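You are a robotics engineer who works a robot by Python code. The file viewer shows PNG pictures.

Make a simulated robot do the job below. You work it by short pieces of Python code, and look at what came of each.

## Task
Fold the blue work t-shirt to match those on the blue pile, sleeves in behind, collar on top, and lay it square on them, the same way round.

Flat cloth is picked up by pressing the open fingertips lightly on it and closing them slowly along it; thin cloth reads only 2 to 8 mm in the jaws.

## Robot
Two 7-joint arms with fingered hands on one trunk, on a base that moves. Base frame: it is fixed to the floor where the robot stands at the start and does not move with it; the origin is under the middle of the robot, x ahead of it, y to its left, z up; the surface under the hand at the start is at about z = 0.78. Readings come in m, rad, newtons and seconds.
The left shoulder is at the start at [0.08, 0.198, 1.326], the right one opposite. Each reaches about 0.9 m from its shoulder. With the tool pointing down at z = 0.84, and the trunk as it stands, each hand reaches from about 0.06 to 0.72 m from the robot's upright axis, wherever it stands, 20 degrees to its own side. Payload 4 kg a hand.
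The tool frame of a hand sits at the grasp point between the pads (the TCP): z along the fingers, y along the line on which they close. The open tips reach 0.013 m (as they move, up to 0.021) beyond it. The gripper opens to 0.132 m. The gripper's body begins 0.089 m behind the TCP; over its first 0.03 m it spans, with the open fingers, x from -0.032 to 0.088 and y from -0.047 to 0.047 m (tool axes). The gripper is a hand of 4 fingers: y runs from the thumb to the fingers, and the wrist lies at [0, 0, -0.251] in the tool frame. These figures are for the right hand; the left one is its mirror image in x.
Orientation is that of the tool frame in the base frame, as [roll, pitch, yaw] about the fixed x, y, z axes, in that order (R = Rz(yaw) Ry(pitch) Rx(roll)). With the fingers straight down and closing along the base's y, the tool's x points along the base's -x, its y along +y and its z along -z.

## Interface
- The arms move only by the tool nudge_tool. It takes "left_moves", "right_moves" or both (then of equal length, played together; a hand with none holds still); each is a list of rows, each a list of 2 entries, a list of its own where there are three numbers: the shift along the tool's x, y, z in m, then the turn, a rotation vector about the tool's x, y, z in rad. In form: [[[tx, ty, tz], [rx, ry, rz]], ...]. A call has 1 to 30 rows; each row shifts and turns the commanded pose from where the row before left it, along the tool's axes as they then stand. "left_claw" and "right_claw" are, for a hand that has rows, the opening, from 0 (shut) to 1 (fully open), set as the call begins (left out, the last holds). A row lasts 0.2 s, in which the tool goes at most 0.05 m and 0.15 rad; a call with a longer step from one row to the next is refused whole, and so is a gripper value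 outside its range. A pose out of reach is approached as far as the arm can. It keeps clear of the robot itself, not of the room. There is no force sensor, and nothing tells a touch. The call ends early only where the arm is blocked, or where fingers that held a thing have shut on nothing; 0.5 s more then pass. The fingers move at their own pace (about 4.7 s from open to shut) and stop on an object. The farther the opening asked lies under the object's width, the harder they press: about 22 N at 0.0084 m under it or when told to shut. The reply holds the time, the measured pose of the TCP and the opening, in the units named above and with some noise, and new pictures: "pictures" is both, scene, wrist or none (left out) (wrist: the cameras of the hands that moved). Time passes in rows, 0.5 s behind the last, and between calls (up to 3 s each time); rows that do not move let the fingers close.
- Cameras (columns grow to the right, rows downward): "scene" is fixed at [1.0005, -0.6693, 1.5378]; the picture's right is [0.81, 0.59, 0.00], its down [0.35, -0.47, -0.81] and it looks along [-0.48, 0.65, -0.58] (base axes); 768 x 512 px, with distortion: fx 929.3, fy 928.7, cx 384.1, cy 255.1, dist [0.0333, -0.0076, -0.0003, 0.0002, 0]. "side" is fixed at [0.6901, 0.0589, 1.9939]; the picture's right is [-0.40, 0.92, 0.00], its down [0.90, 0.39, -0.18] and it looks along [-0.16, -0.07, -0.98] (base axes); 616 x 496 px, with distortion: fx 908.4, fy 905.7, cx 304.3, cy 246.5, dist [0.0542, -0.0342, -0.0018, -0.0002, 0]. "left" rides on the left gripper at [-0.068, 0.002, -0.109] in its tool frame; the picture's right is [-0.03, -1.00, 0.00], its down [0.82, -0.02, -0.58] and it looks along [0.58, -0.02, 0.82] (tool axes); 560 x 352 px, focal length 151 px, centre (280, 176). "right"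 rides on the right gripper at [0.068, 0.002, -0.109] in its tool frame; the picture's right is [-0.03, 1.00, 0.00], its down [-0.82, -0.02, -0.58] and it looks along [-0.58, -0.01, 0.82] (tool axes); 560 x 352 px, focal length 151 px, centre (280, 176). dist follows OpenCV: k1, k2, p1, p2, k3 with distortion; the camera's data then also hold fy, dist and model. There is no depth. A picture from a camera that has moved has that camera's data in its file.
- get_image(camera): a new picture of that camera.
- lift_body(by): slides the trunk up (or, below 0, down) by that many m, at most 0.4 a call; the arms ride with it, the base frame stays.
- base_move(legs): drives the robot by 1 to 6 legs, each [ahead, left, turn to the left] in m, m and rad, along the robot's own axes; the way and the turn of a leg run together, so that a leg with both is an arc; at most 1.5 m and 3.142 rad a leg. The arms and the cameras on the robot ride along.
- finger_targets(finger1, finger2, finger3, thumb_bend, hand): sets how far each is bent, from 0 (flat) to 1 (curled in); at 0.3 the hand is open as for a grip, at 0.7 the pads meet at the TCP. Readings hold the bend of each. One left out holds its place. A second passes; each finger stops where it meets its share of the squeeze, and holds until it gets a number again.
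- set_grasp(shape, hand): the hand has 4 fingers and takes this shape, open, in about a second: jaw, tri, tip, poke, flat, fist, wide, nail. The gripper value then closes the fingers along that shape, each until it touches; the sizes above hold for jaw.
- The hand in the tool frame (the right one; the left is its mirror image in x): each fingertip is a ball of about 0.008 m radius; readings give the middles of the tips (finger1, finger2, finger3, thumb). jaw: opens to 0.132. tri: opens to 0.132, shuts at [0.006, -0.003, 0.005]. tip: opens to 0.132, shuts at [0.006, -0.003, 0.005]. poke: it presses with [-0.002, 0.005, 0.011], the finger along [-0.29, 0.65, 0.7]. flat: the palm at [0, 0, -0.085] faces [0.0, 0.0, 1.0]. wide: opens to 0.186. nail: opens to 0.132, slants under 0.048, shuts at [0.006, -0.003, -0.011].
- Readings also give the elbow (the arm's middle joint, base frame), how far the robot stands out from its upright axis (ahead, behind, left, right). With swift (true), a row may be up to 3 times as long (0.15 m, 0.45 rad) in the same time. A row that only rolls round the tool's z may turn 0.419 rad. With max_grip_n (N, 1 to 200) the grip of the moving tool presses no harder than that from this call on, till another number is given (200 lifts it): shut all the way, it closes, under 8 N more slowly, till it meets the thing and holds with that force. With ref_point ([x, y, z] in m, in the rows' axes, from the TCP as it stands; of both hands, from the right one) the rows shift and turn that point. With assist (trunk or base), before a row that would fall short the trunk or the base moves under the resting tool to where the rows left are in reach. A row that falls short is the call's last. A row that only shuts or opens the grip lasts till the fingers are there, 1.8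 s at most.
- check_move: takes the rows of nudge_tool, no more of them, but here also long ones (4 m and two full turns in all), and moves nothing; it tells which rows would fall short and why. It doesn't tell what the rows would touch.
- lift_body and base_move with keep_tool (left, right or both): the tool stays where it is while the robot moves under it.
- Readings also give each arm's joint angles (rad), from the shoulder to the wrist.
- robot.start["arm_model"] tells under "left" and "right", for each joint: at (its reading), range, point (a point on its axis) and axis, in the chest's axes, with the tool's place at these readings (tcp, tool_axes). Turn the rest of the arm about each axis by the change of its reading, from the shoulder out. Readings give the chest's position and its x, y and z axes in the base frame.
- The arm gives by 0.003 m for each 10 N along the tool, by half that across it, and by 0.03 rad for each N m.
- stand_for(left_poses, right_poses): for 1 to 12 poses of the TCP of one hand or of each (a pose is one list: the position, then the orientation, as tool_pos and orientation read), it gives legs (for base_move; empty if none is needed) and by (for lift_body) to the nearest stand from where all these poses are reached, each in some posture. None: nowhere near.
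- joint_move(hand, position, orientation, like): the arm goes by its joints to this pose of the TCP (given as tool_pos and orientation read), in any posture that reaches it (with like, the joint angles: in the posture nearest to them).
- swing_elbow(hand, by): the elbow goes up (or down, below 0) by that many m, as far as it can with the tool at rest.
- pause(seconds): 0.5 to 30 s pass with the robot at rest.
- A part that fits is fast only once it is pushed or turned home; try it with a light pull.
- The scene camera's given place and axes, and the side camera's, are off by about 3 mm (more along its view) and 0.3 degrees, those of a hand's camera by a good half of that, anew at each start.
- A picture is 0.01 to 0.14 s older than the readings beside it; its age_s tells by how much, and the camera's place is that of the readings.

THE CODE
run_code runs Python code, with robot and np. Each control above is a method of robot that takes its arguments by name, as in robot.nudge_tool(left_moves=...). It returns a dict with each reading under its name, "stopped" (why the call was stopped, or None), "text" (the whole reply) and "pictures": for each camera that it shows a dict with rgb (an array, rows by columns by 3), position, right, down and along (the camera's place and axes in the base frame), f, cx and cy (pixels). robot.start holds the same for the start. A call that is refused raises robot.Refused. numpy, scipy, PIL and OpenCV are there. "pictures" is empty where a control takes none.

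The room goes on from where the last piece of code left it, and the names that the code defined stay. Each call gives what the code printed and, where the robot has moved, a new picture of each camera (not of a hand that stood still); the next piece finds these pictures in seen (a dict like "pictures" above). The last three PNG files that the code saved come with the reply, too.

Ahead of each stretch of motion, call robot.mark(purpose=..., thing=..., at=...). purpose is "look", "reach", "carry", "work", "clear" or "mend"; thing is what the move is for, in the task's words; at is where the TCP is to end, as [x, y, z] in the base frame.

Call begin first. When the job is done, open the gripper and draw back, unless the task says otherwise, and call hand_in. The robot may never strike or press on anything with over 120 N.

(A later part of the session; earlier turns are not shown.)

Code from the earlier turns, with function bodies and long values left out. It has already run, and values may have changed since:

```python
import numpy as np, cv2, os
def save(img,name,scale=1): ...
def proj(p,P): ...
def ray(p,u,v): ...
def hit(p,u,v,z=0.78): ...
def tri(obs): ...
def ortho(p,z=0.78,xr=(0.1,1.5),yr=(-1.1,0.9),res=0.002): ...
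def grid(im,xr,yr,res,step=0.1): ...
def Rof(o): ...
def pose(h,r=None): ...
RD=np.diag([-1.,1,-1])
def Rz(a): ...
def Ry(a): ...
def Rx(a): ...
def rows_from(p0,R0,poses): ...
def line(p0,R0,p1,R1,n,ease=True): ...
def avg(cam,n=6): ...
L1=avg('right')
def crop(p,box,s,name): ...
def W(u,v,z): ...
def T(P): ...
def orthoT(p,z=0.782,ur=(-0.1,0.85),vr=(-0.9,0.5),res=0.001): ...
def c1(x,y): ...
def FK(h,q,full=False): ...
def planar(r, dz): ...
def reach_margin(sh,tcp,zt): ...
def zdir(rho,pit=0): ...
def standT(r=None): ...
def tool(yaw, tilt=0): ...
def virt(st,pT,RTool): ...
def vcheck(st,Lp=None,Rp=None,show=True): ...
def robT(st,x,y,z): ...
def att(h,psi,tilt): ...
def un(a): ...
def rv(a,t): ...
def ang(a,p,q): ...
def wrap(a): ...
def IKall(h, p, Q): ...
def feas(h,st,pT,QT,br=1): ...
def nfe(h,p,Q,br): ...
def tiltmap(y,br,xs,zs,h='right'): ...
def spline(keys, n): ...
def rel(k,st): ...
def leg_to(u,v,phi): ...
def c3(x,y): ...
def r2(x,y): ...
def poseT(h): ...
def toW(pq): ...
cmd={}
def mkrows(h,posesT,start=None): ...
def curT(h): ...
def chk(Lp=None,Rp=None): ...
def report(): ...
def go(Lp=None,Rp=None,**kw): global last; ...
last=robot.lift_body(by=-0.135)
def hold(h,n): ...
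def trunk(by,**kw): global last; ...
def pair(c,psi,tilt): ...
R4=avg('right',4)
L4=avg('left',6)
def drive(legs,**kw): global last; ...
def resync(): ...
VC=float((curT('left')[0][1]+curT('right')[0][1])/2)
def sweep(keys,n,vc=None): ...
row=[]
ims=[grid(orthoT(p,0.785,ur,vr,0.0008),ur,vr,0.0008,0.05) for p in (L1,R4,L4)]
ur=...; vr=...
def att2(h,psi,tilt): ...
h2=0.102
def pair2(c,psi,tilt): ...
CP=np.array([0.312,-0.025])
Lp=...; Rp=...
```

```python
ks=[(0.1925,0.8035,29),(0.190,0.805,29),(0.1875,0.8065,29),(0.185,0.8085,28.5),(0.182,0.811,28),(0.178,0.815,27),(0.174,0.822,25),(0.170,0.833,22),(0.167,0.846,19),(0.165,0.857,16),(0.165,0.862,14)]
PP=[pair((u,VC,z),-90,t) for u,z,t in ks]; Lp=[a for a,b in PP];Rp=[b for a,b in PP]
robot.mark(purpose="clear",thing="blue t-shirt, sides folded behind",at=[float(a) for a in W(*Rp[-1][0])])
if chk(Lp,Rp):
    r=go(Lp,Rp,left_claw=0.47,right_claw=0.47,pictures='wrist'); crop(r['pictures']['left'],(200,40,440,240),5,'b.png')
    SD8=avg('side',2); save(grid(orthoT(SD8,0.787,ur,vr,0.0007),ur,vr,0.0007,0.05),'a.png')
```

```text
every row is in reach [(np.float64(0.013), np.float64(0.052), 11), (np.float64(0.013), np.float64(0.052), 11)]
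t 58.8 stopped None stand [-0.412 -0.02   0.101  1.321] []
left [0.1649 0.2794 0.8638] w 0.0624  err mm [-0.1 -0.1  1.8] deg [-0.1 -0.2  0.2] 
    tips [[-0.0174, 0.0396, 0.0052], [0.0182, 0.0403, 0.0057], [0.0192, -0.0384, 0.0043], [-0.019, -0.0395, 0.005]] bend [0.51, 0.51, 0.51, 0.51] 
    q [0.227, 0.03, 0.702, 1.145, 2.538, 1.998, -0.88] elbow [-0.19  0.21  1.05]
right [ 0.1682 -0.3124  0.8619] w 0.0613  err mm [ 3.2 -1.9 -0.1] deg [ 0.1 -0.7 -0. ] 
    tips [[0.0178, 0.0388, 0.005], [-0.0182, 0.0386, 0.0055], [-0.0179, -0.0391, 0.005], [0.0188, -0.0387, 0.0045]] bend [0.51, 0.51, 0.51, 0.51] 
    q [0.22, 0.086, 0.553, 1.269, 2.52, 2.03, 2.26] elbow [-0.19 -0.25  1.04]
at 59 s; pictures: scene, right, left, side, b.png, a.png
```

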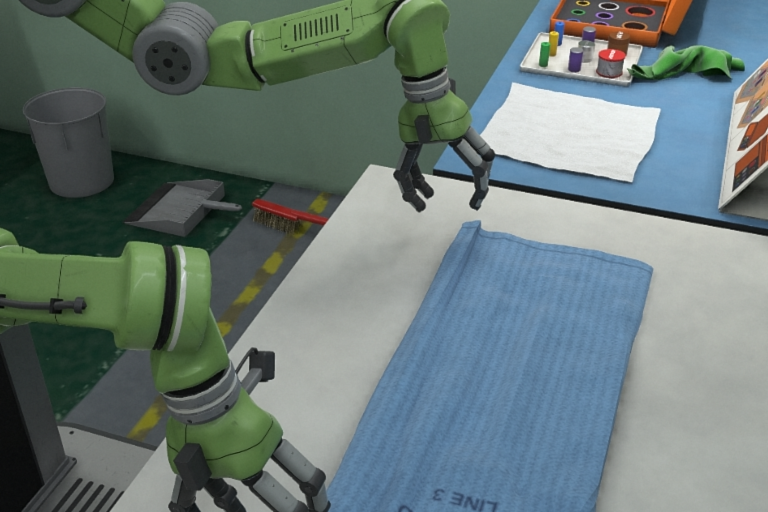

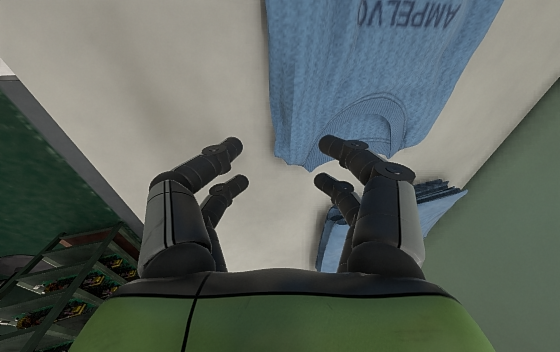

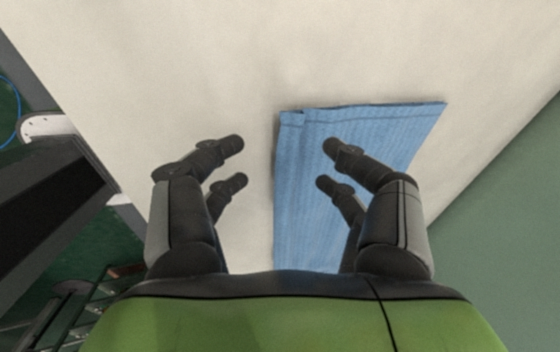

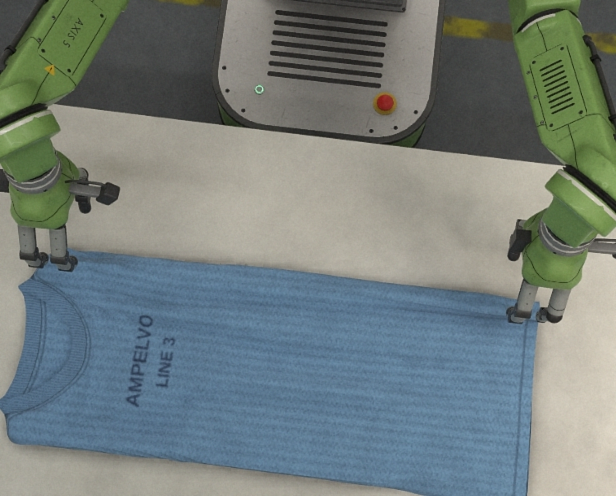

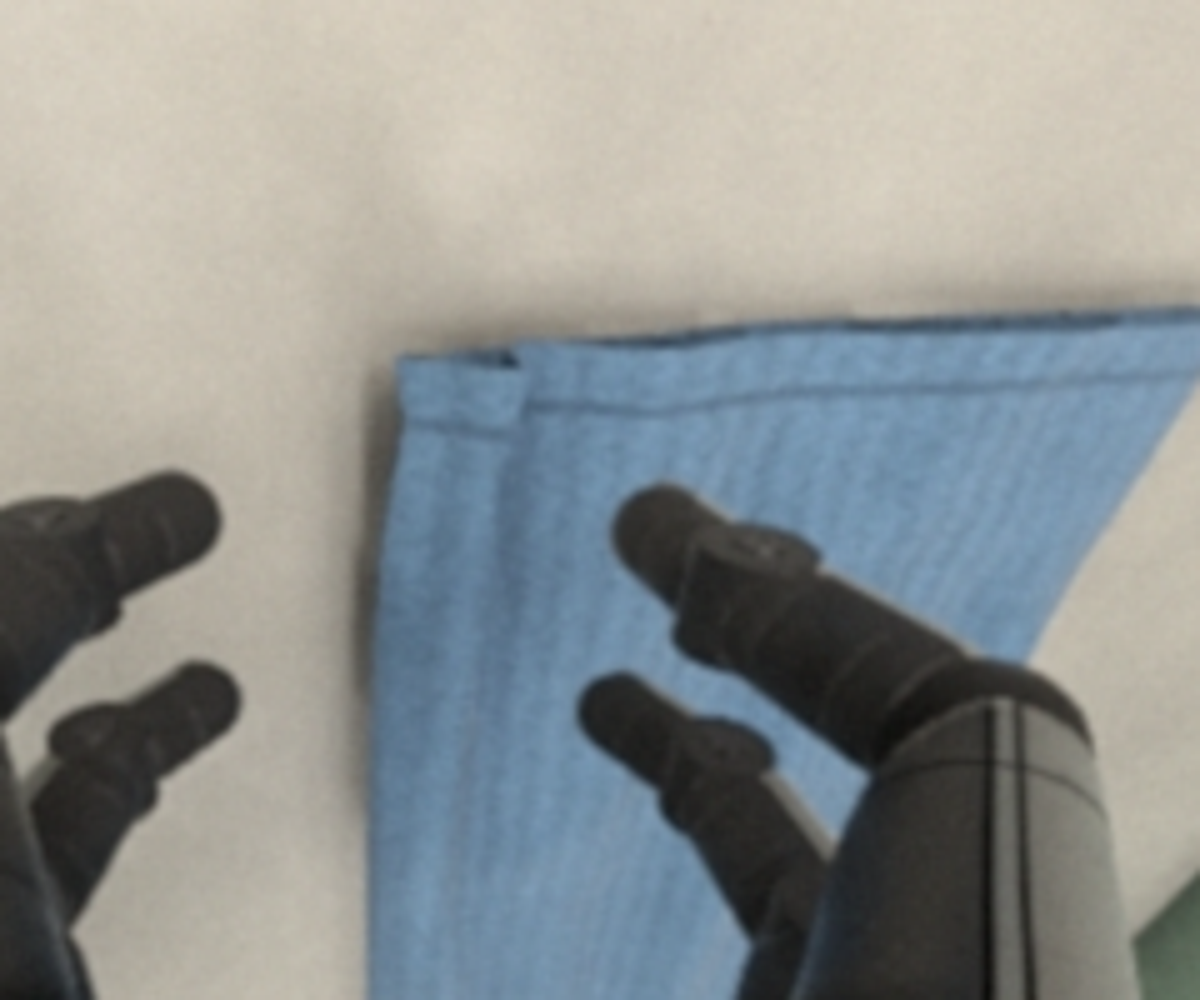

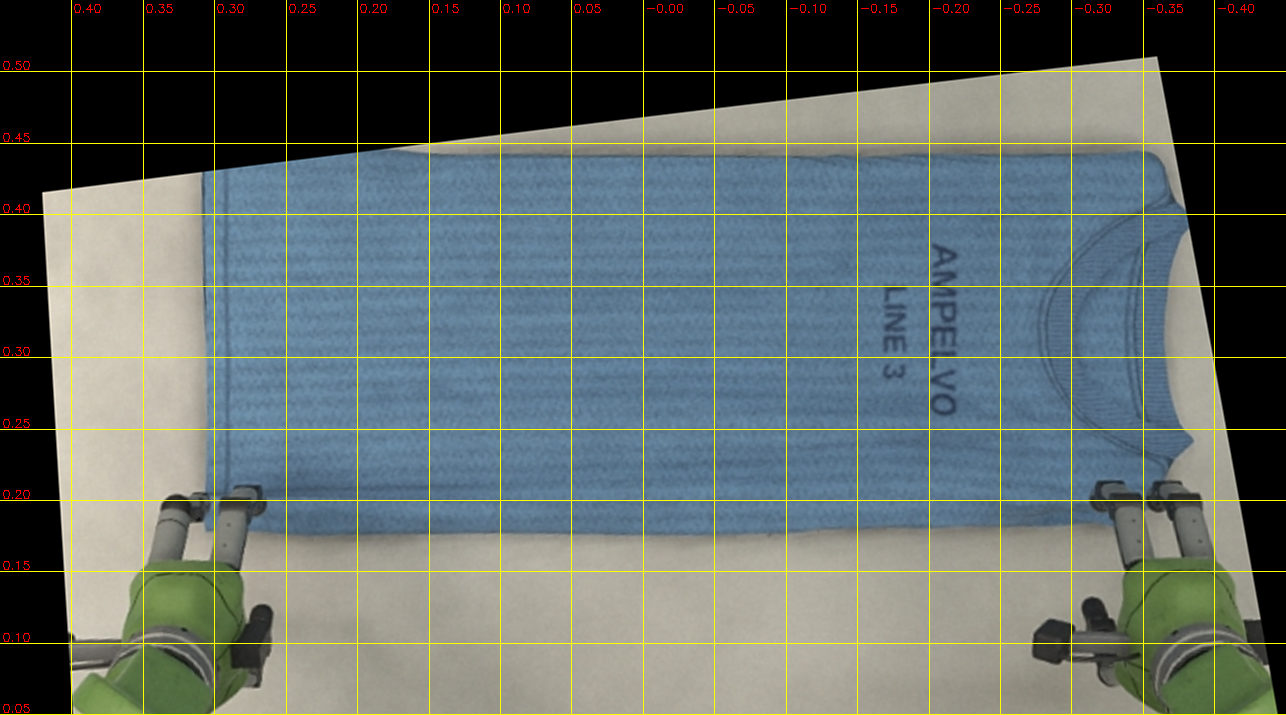

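```python
h2=0.097; CP=np.array([0.309,-0.020]); phi=-32
a=CP-(Rz(phi)@np.array([0.535,0.05,0]))[:2]; stC=(a[0],a[1],phi,1.321); print(stC)
stB=standT()
def moveframe(pq,s_from,s_to):
    A=Rz(s_to[2]-s_from[2]); return (A@(pq[0]-[s_from[0],s_from[1],0])+[s_to[0],s_to[1],0],A@pq[1])
l,r=pair2((*CP,0.865),-90,0)
l=moveframe(l,stC,stB); r=moveframe(r,stC,stB); print(l[0],r[0])
Lp=line(*curT('left'),*l,19); Rp=line(*curT('right'),*r,19)
print('min gap',min(np.linalg.norm(a[0]-b[0]) for a,b in zip(Lp,Rp)))
robot.mark(purpose="reach",thing="blue t-shirt, both edges at half its length",at=[float(a) for a in W(CP[0]-h2,CP[1],0.80)])
if chk(Lp,Rp):
    go(Lp,Rp)
    leg=leg_to(*stC[:3]); print(leg)
    if last['stopped'] is None: drive([leg])
```

```text
(np.float64(-0.17120169465534824), np.float64(0.22110440155694333), -32, 1.321)
[0.20529473 0.08254475 0.865     ] [ 0.04095521 -0.02054998  0.865     ]
min gap 0.1939999999999999
every row is in reach [(np.float64(0.013), np.float64(0.068), 19), (np.float64(0.021), np.float64(0.141), 19)]
t 63.2 stopped None stand [-0.412 -0.02   0.101  1.321] []
left [0.2053 0.0827 0.8668] w 0.0624  err mm [0.  0.2 1.8] deg [ 0.  -0.1  0. ] 
    tips [[-0.0174, 0.0396, 0.0052], [0.0182, 0.0403, 0.0057], [0.0192, -0.0384, 0.0043], [-0.019, -0.0395, 0.005]] bend [0.51, 0.51, 0.51, 0.51] 
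    q [-0.18, 0.452, 0.595, 0.651, 2.428, 2.091, -1.548] elbow [-0.1   0.14  1.12]
right [ 0.0426 -0.0233  0.8637] w 0.0615  err mm [ 1.6 -2.7 -1.3] deg [ 0.1 -0.4  0.3] 
    tips [[0.0178, 0.0388, 0.005], [-0.0182, 0.0386, 0.0055], [-0.0179, -0.0391, 0.005], [0.0188, -0.0387, 0.0045]] bend [0.51, 0.51, 0.51, 0.51] 
    q [-0.478, -0.154, 0.911, 1.124, 2.239, 2.386, 0.586] elbow [-0.23 -0.16  1.06]
[0.16726373401470146, 0.3018142218681494, -0.5602713633111155]
t 65.3 stopped None stand [ -0.165   0.219 -32.557   1.321] []
left [ 0.4078 -0.0323  0.8651] w 0.0624  err mm [-2.5 -4.6  0.1] deg [ 0.  -0.  -0.5] 
    tips [[-0.0174, 0.0396, 0.0052], [0.0182, 0.0403, 0.0057], [0.0192, -0.0384, 0.0043], [-0.019, -0.0395, 0.005]] bend [0.51, 0.51, 0.51, 0.51] 
    q [-0.183, 0.45, 0.597, 0.653, 2.424, 2.093, -1.546] elbow [0.18 0.18 1.12]
right [ 0.2125 -0.0316  0.8629] w 0.0615  err mm [-3.7 -5.7 -2.1] deg [-0.2 -0.3 -0.2] 
    tips [[0.0178, 0.0388, 0.005], [-0.0182, 0.0386, 0.0055], [-0.0179, -0.0391, 0.005], [0.0188, -0.0387, 0.0045]] bend [0.51, 0.51, 0.51, 0.51] 
    q [-0.478, -0.162, 0.915, 1.131, 2.238, 2.389, 0.586] elbow [-0.1  -0.    1.06]
at 65 s; pictures: scene, right, left, side
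```

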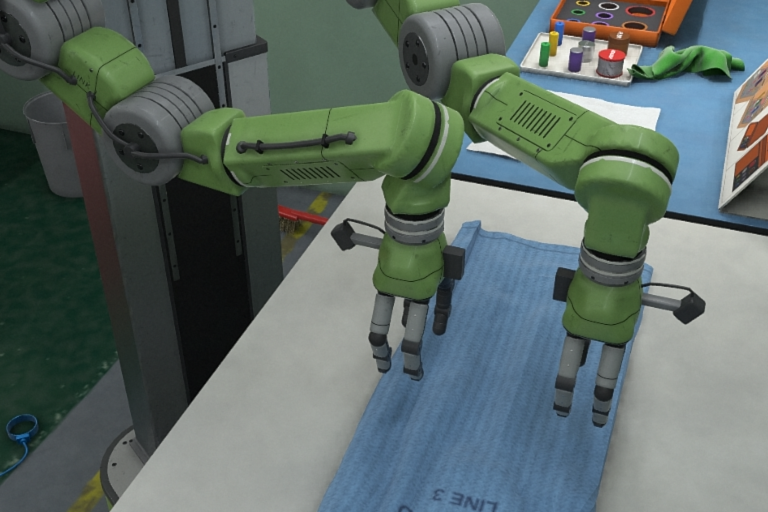

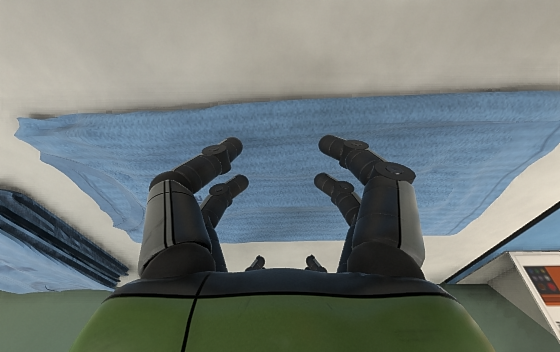

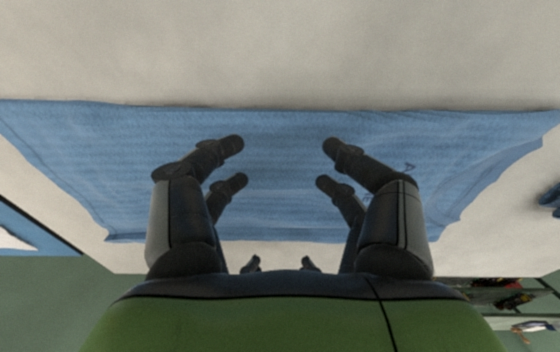

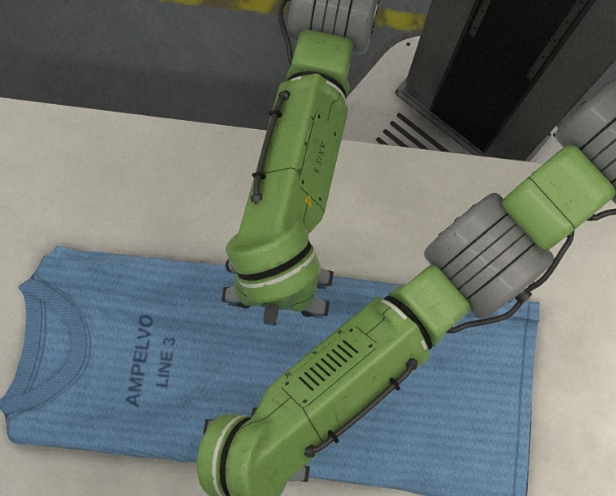

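```python
R9=avg('right',4); L9=avg('left',6); SD9=avg('side',2)
ur=(0.12,0.50);vr=(-0.45,0.40)
save(np.vstack([grid(orthoT(p,0.786,ur,vr,0.0007),ur,vr,0.0007,0.05) for p in (L9,R9)]),'a.png')
q=robot.get_image(camera='left'); print([k for k in q.keys()])
for h in cmd: cmd[h]=pose(h)
```

```text
['stopped', 'text', 'taken', 'pictures']
at 65 s; pictures: a.png
```

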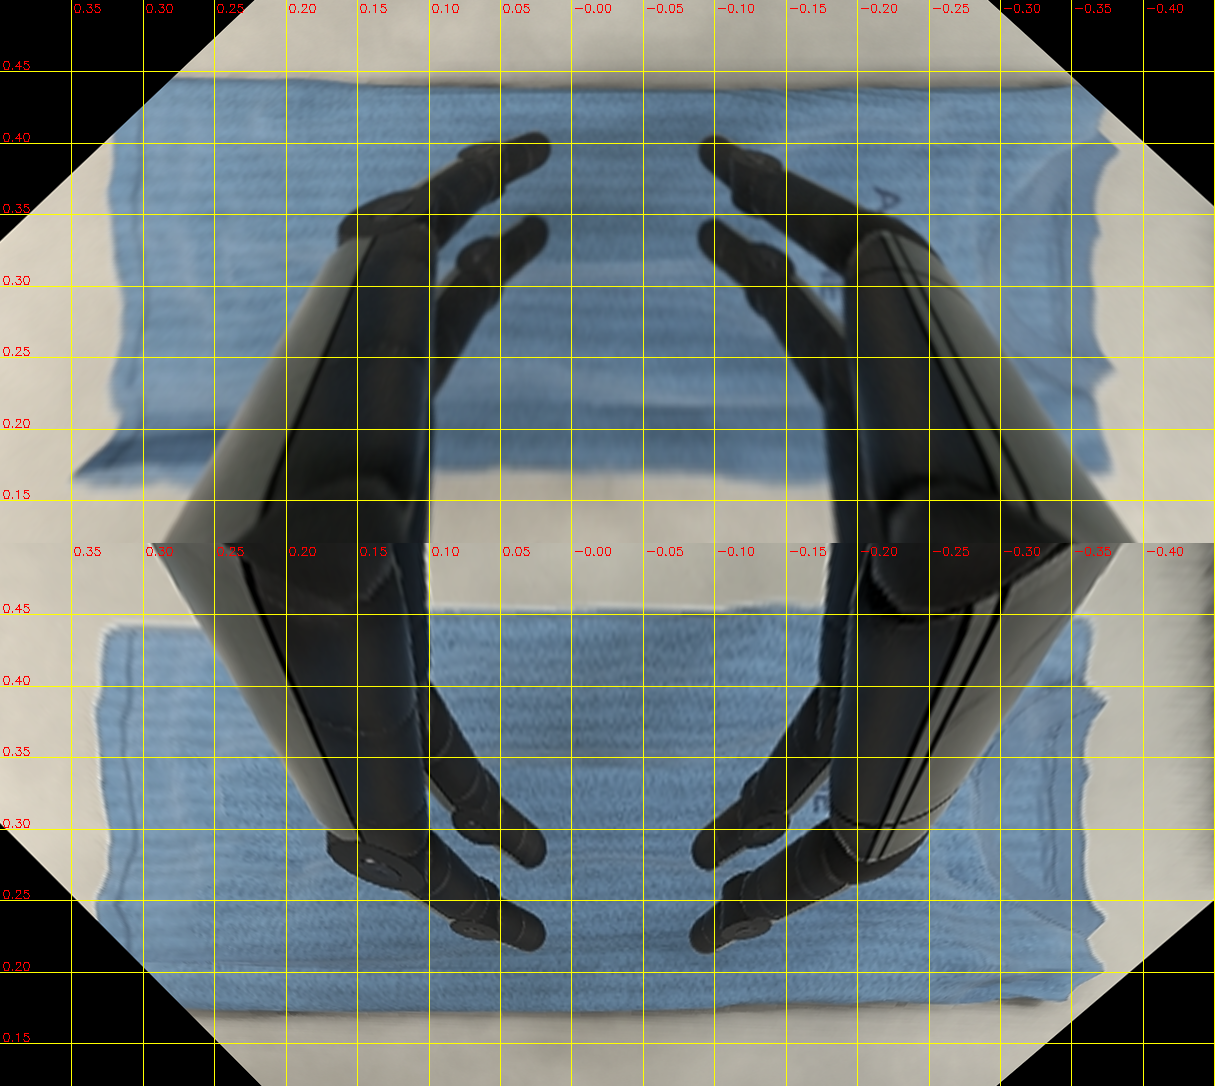

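```python
CP=np.array([0.3065,-0.019])
l,r=pair2((*CP,0.7955),-90,0)
l1,r1=pair2((*CP,0.815),-90,0)
Lp=line(*curT('left'),*l1,4,False)+line(*l1,*l,3,False); Rp=line(*curT('right'),*r1,4,False)+line(*r1,*r,3,False)
if chk(Lp,Rp):
    q=go(Lp,Rp,pictures='wrist'); crop(q['pictures']['left'],(180,70,380,220),5,'a.png'); crop(q['pictures']['right'],(180,70,380,220),5,'b.png')
```

```text
every row is in reach [(np.float64(0.013), np.float64(0.004), 7), (np.float64(0.012), np.float64(0.004), 7)]
t 67.2 stopped None stand [ -0.165   0.219 -32.557   1.321] []
left [ 0.4014 -0.0195  0.7993] w 0.0623  err mm [-2.1 -0.5  3.8] deg [ 0.  -0.1  0.1] 
    tips [[-0.0186, 0.0385, 0.0051], [0.0182, 0.0403, 0.0057], [0.0192, -0.0384, 0.0043], [-0.019, -0.0395, 0.005]] bend [0.51, 0.51, 0.51, 0.51] 
    q [-0.168, 0.468, 0.433, 0.646, 2.543, 1.873, -1.428] elbow [0.17 0.19 1.1 ]
right [ 0.2077 -0.0187  0.7977] w 0.0615  err mm [-1.8  0.3  2.2] deg [ 0.  -0.3 -0.2] 
    tips [[0.0178, 0.0388, 0.005], [-0.0182, 0.0386, 0.0055], [-0.0179, -0.0391, 0.005], [0.0188, -0.0387, 0.0045]] bend [0.52, 0.51, 0.51, 0.51] 
    q [-0.508, -0.099, 0.702, 1.133, 2.4, 2.143, 0.768] elbow [-0.1   0.    1.04]
at 68 s; pictures: scene, right, left, side, a.png, b.png
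```

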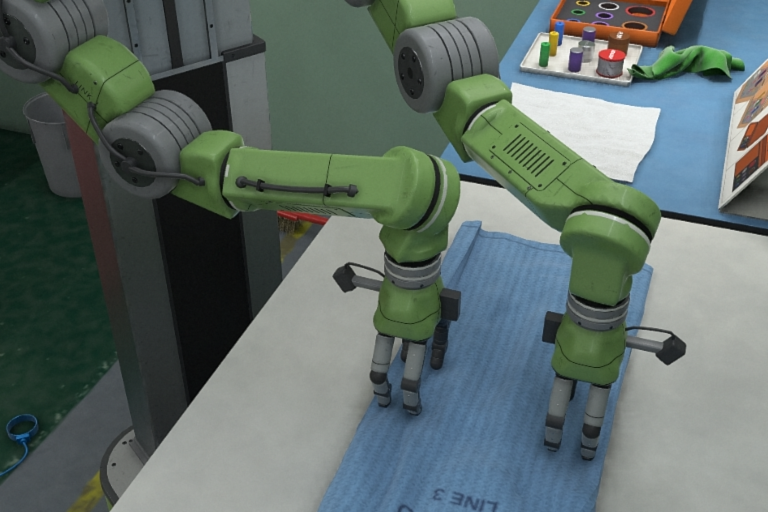

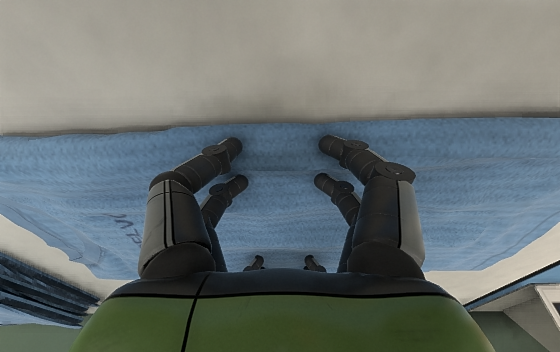

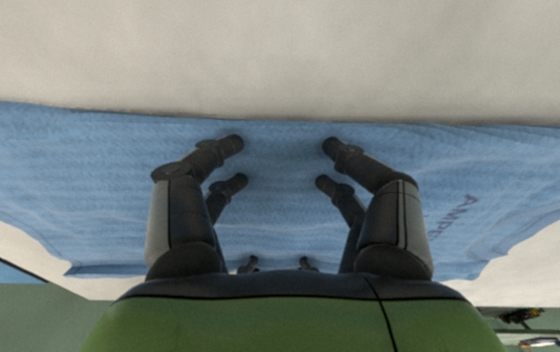

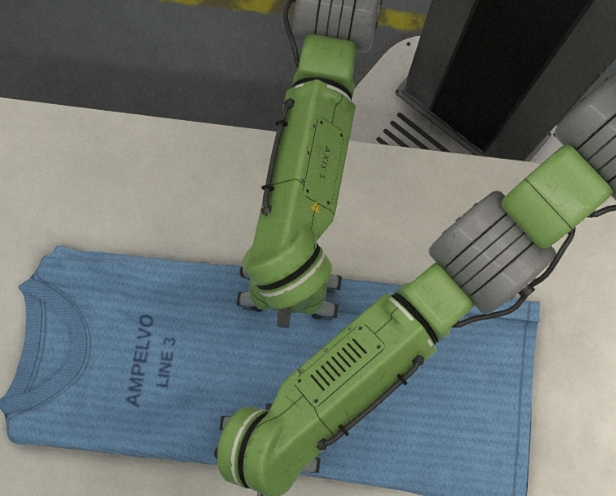

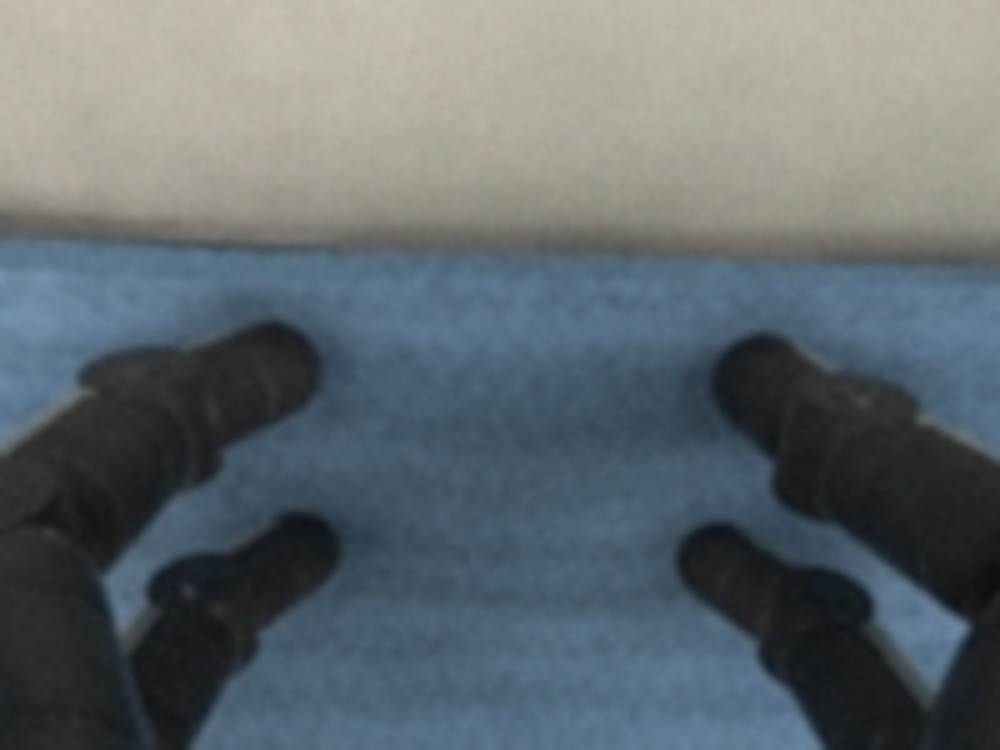

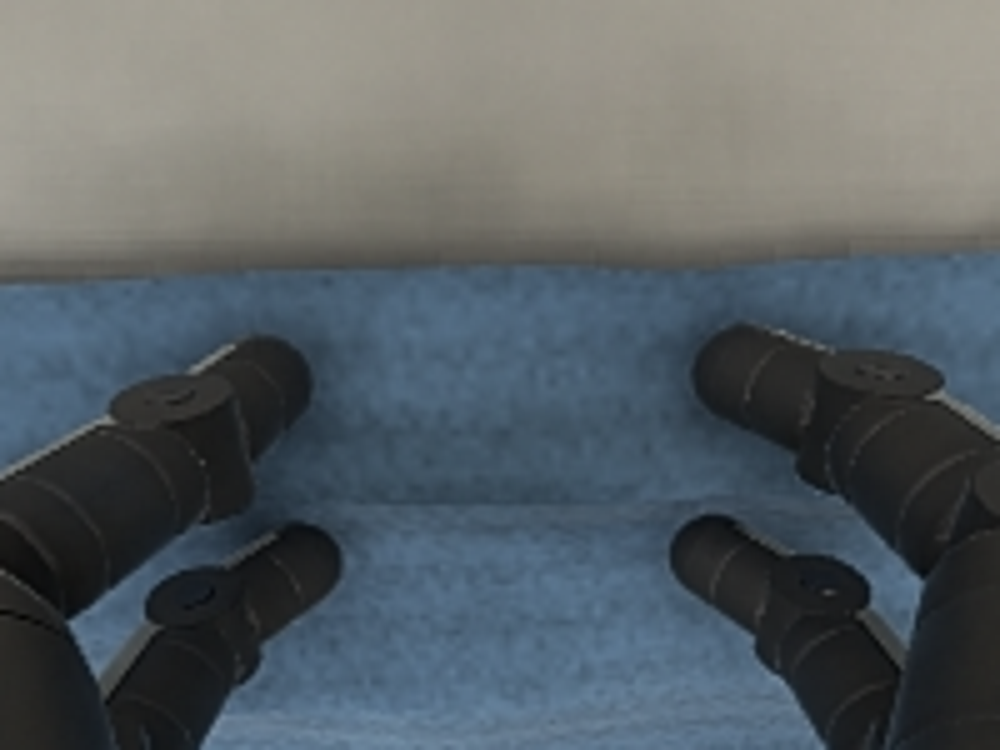

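```python
p,Q=curT('right')
q=go(hold('left',2),[(p-[0,0,0.001],Q)]*2,left_claw=0,right_claw=0,pictures='wrist')
if last['left_width']>0.012 or last['right_width']>0.012: q=go(hold('left',1),hold('right',1),left_claw=0,right_claw=0,pictures='wrist')
crop(avg('left',3),(180,70,380,220),6,'a.png'); crop(avg('right',2),(180,70,380,220),6,'b.png')
```

```text
t 68.5 stopped None stand [ -0.165   0.219 -32.557   1.321] []
left [ 0.4015 -0.0201  0.7992] w 0.0447  err mm [-2.  -1.1  3.7] deg [-0.1 -0.1  0. ] 
    tips [[-0.0186, 0.0312, 0.0054], [0.017, 0.0318, 0.004], [0.0183, -0.0303, 0.0043], [-0.0189, -0.0292, 0.0051]] bend [0.56, 0.56, 0.56, 0.57] 
    q [-0.168, 0.469, 0.431, 0.646, 2.545, 1.871, -1.428] elbow [0.17 0.19 1.1 ]
right [ 0.2084 -0.0191  0.7972] w 0.0442  err mm [-1.1 -0.1  2.7] deg [ 0.1 -0.4 -0.2] 
    tips [[0.0176, 0.0303, 0.0043], [-0.0183, 0.0304, 0.0049], [-0.0187, -0.0307, 0.0047], [0.0182, -0.0291, 0.0048]] bend [0.56, 0.56, 0.56, 0.57] 
    q [-0.506, -0.098, 0.698, 1.133, 2.403, 2.14, 0.768] elbow [-0.1   0.    1.04]
t 69.8 stopped None stand [ -0.165   0.219 -32.557   1.321] []
left [ 0.4015 -0.0206  0.7998] w 0.0077  err mm [-2.  -1.6  4.3] deg [-0.1 -0.2  0. ] 
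    tips [[-0.0182, 0.0155, 0.0066], [0.0173, 0.0159, 0.0061], [0.0182, -0.0129, 0.0048], [-0.0191, -0.0111, 0.0061]] bend [0.65, 0.65, 0.67, 0.69] 
    q [-0.168, 0.469, 0.433, 0.646, 2.545, 1.871, -1.428] elbow [0.17 0.19 1.1 ]
right [ 0.2084 -0.0193  0.7976] w 0.005  err mm [-1.1 -0.3  3.1] deg [ 0.1 -0.4 -0.2] 
    tips [[0.0186, 0.0153, 0.0063], [-0.0182, 0.0159, 0.0062], [-0.0185, -0.0144, 0.0047], [0.019, -0.0085, 0.0053]] bend [0.65, 0.65, 0.66, 0.7] 
    q [-0.506, -0.098, 0.7, 1.133, 2.402, 2.14, 0.768] elbow [-0.1   0.    1.04]
at 71 s; pictures: scene, right, left, side, a.png, b.png
```

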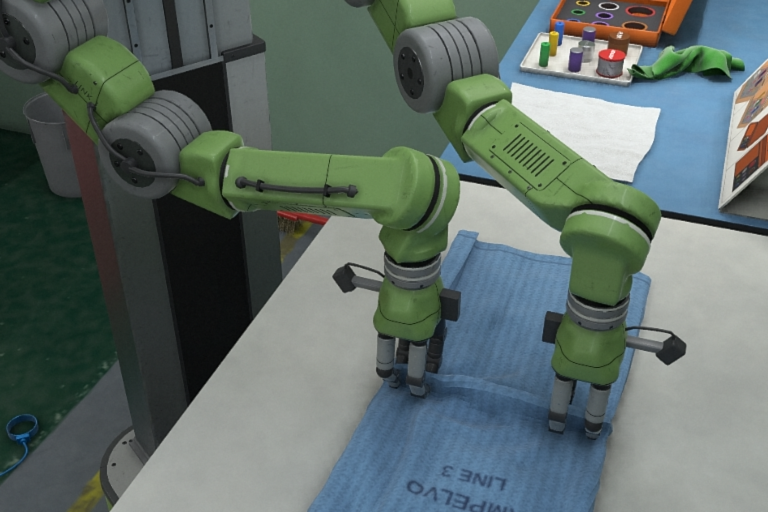

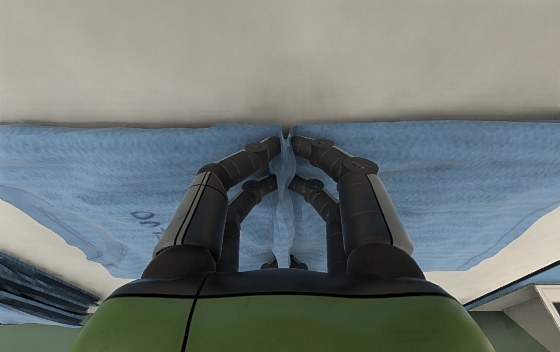

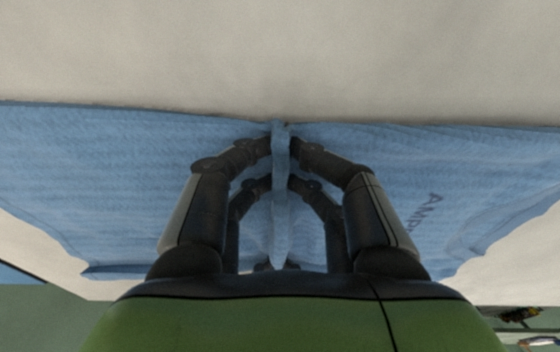

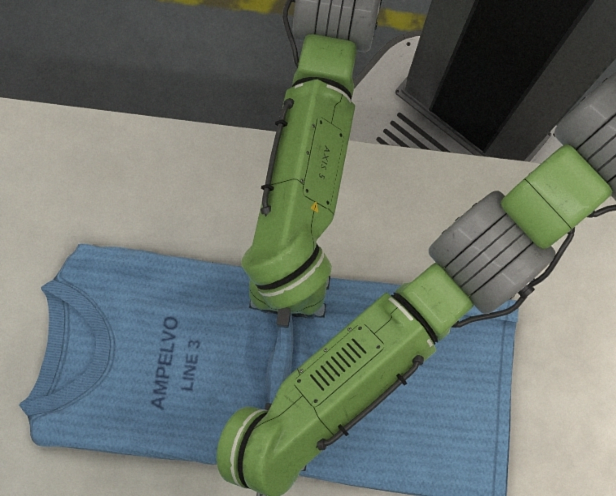

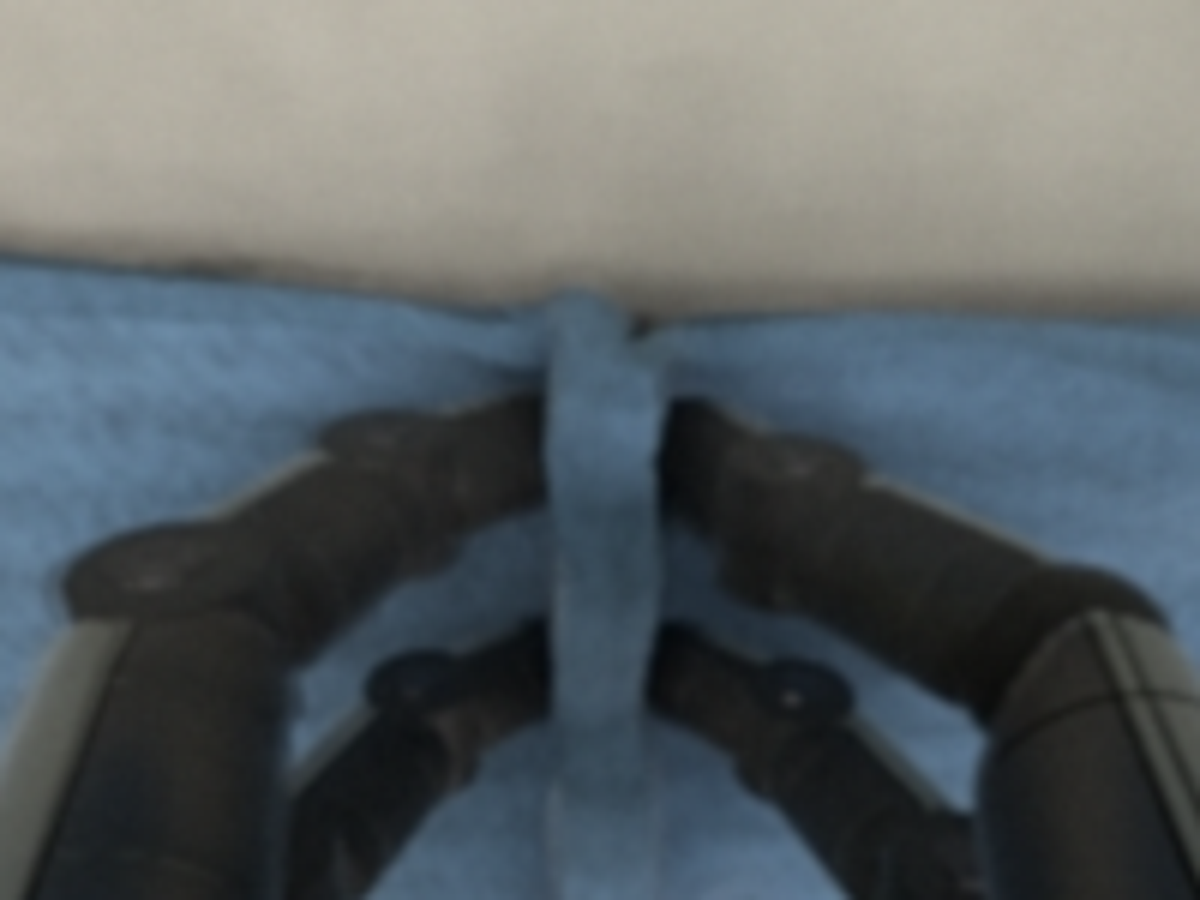

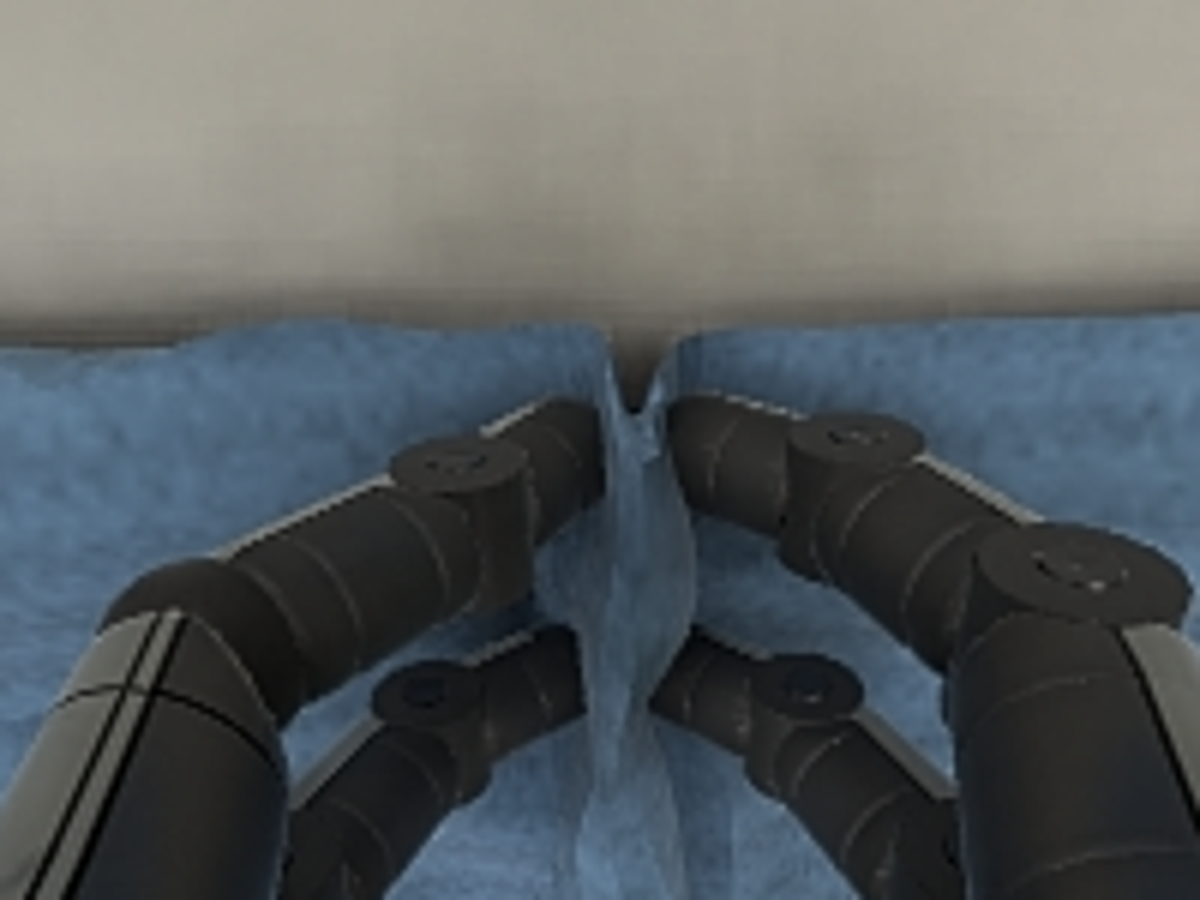

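```python
robot.mark(purpose="work",thing="blue t-shirt: lift it by the half line so that it folds in two",at=[float(a) for a in W(CP[0]-h2,CP[1],1.10)])
trunk(0.10)
crop(avg('left',3),(130,40,430,260),4,'a.png'); crop(avg('right',2),(130,40,430,260),4,'b.png')
```

```text
t 72.6 stopped None stand [ -0.165   0.219 -32.557   1.42 ] []
left [ 0.4013 -0.0194  0.8963] w 0.0017  err mm [-2.2 -0.4  0.8] deg [0. 0. 0.] 
    tips [[-0.0183, 0.011, 0.0047], [0.0184, 0.0113, 0.0062], [0.0169, -0.0095, 0.0044], [-0.0173, -0.0069, 0.0054]] bend [0.68, 0.68, 0.7, 0.7] 
    q [-0.166, 0.464, 0.433, 0.648, 2.545, 1.871, -1.428] elbow [0.17 0.19 1.19]
right [ 0.2074 -0.0195  0.8943] w 0.0  err mm [-2.1 -0.5 -0.2] deg [-0.  -0.2 -0.2] 
    tips [[0.0179, 0.0135, 0.006], [-0.018, 0.0109, 0.0047], [-0.0179, -0.0075, 0.0045], [0.0186, -0.0044, 0.0061]] bend [0.67, 0.68, 0.7, 0.7] 
    q [-0.508, -0.108, 0.714, 1.119, 2.407, 2.129, 0.773] elbow [-0.1   0.    1.14]
at 73 s; pictures: scene, right, left, side, a.png, b.png
```

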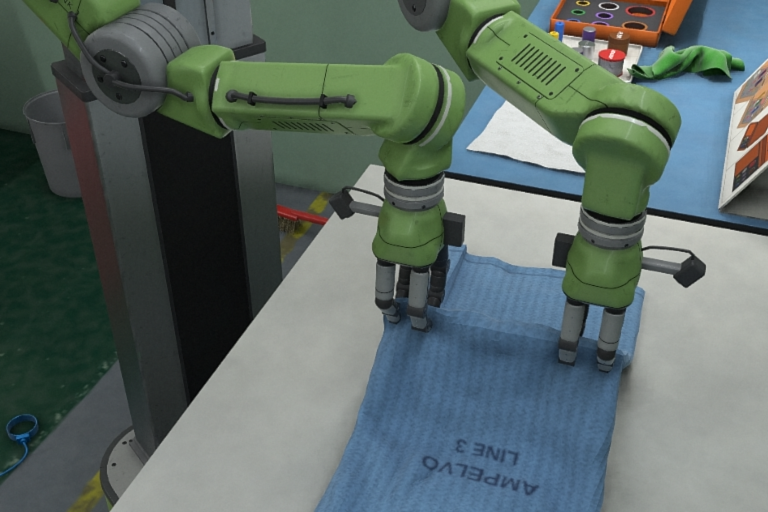

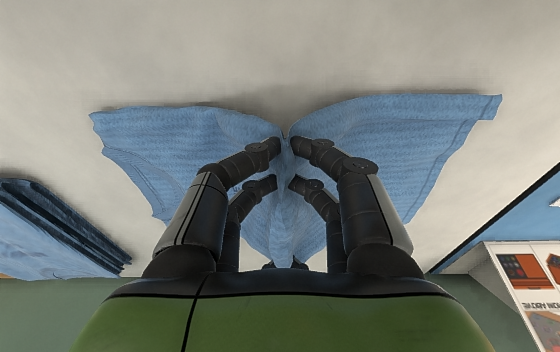

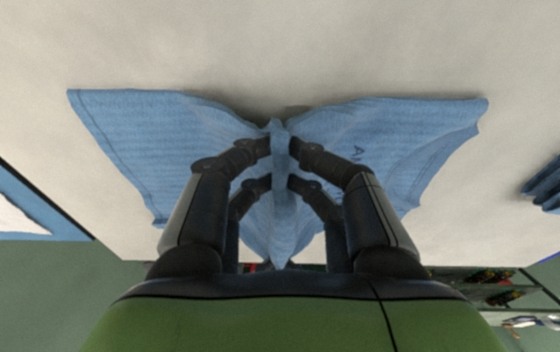

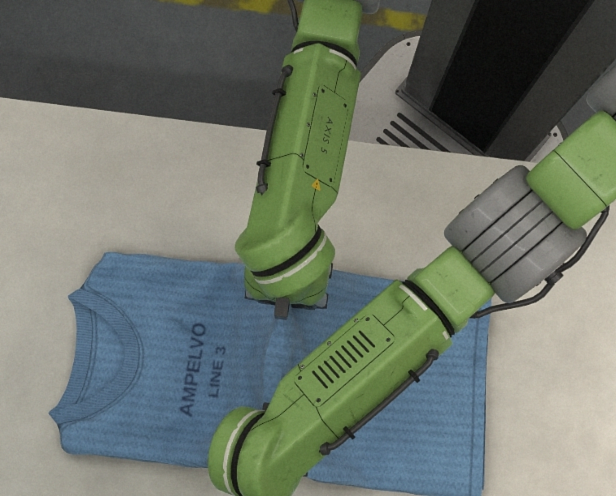

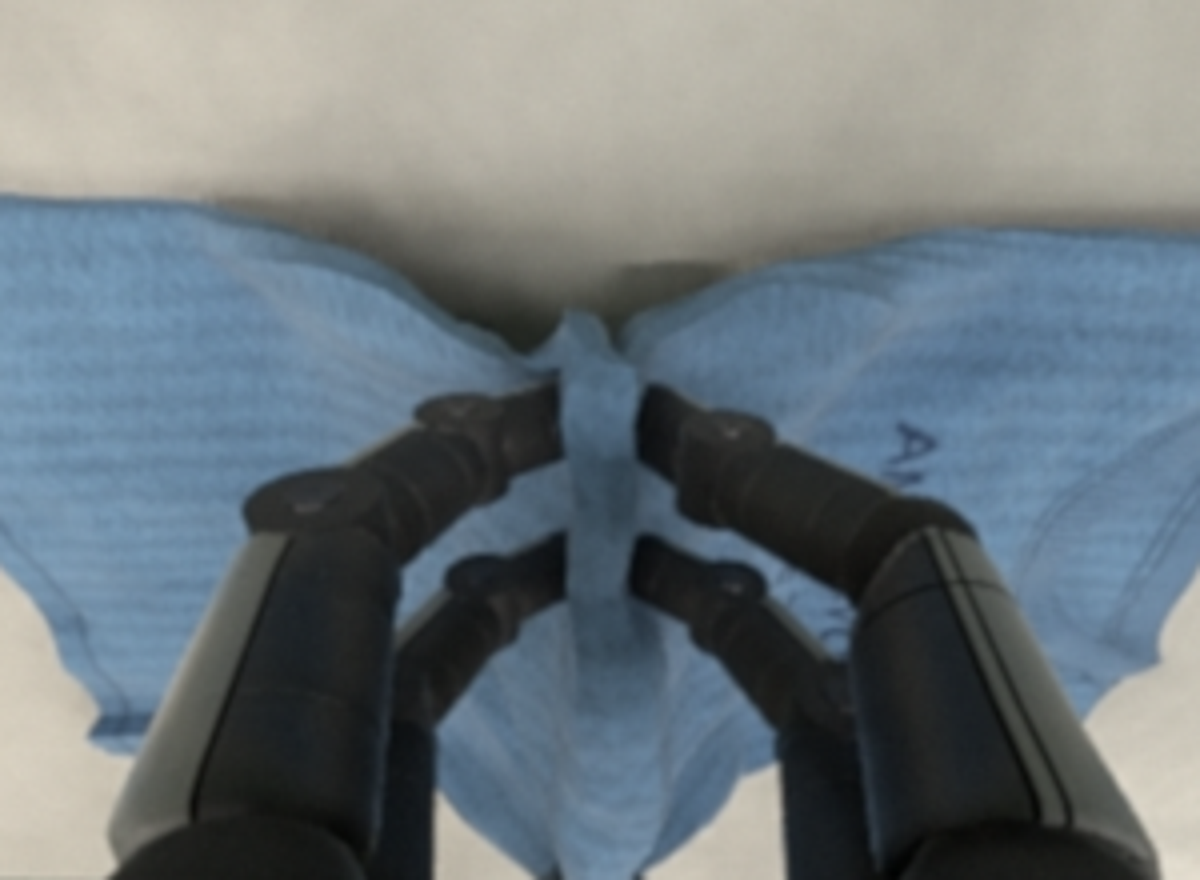

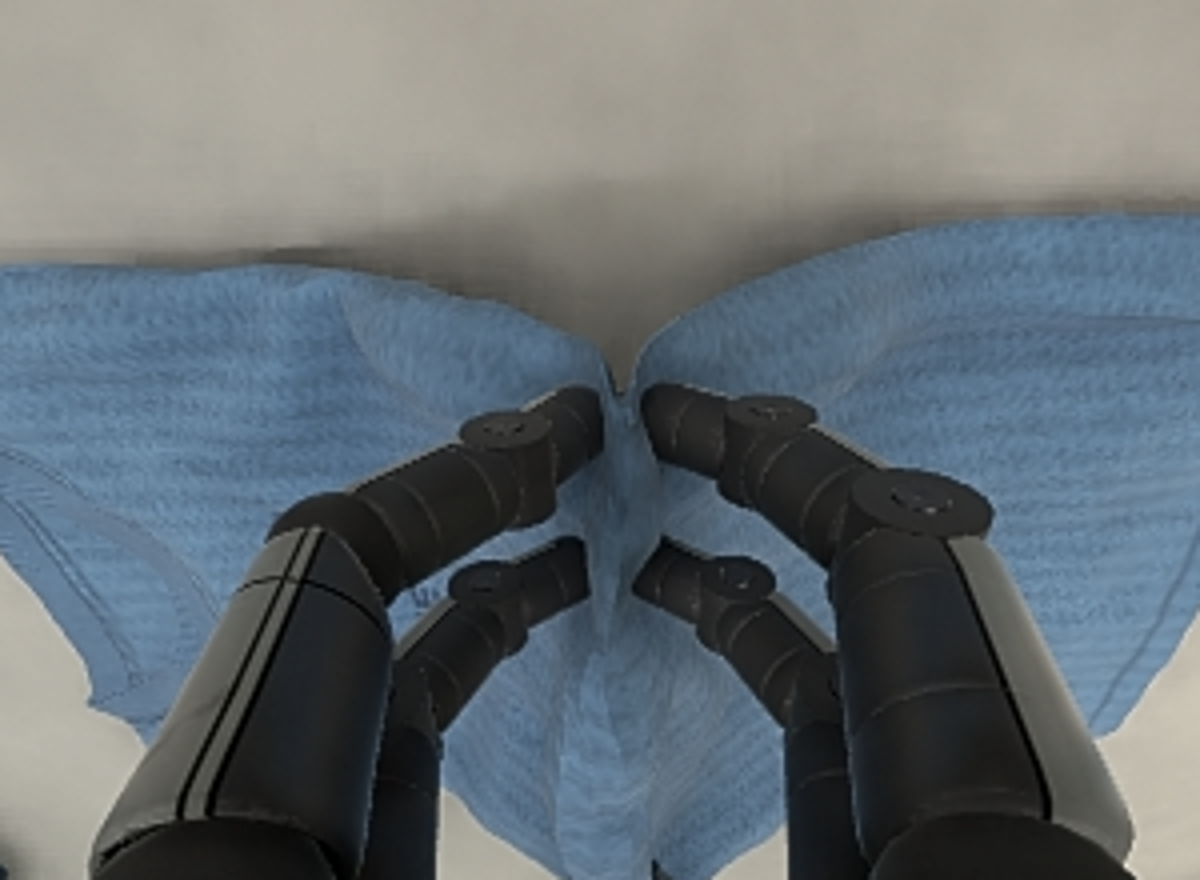

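```python
st=standT(); cl,cr=curT('left')[0],curT('right')[0]; cc=(cl+cr)/2; print(cl,cr)
e=robT(st,0.70,0,1.30)
keys=[(*cc,-90,0),(cc[0],cc[1],0.99,-90,0),(cc[0]+0.003,cc[1]-0.004,1.085,-88,3),(cc[0]+0.03,cc[1]-0.045,1.17,-70,17),(cc[0]+0.08,cc[1]-0.10,1.25,-47,30),(*e,st[2],38)]
PP=[pair2(k[:3],k[3],k[4]) for k in spline(keys,26)]
Lp=[(a[0]+[0,0,0.0005],a[1]) for a,b in PP]; Rp=[(b[0]-[0,0,0.0005],b[1]) for a,b in PP]
if chk(Lp,Rp):
    q=go(Lp,Rp)
    crop(avg('left',3),(100,20,460,280),3,'a.png'); crop(avg('right',2),(100,20,460,280),3,'b.png')
```

```text
[ 0.4035 -0.019   0.8955] [ 0.2095 -0.019   0.8945]
every row is in reach [(np.float64(0.021), np.float64(0.115), 26), (np.float64(0.033), np.float64(0.115), 26)]
t 78.5 stopped None stand [ -0.165   0.219 -32.557   1.42 ] []
left [ 0.4745 -0.0761  1.302 ] w 0.0018  err mm [-2.9 -0.6  1.5] deg [-0.1 -0.2  0. ] 
    tips [[-0.0176, 0.0098, 0.0054], [0.0178, 0.0085, 0.004], [0.0186, -0.0096, 0.0061], [-0.0171, -0.0077, 0.005]] bend [0.69, 0.7, 0.69, 0.7] 
    q [-0.208, 0.522, 0.881, 1.082, 2.164, 2.302, -0.709] elbow [0.19 0.16 1.28]
right [ 0.3696 -0.2409  1.2999] w 0.0  err mm [-3.4 -1.8  0.4] deg [ 0.1 -0.1 -0.2] 
    tips [[0.0182, 0.0122, 0.0048], [-0.0176, 0.0099, 0.0041], [-0.0184, -0.008, 0.005], [0.02, -0.005, 0.0066]] bend [0.68, 0.69, 0.7, 0.7] 
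    q [-0.22, 0.403, 1.216, 0.737, 2.29, 2.1, -0.559] elbow [ 0.01 -0.07  1.31]
at 80 s; pictures: scene, right, left, side, a.png, b.png
```

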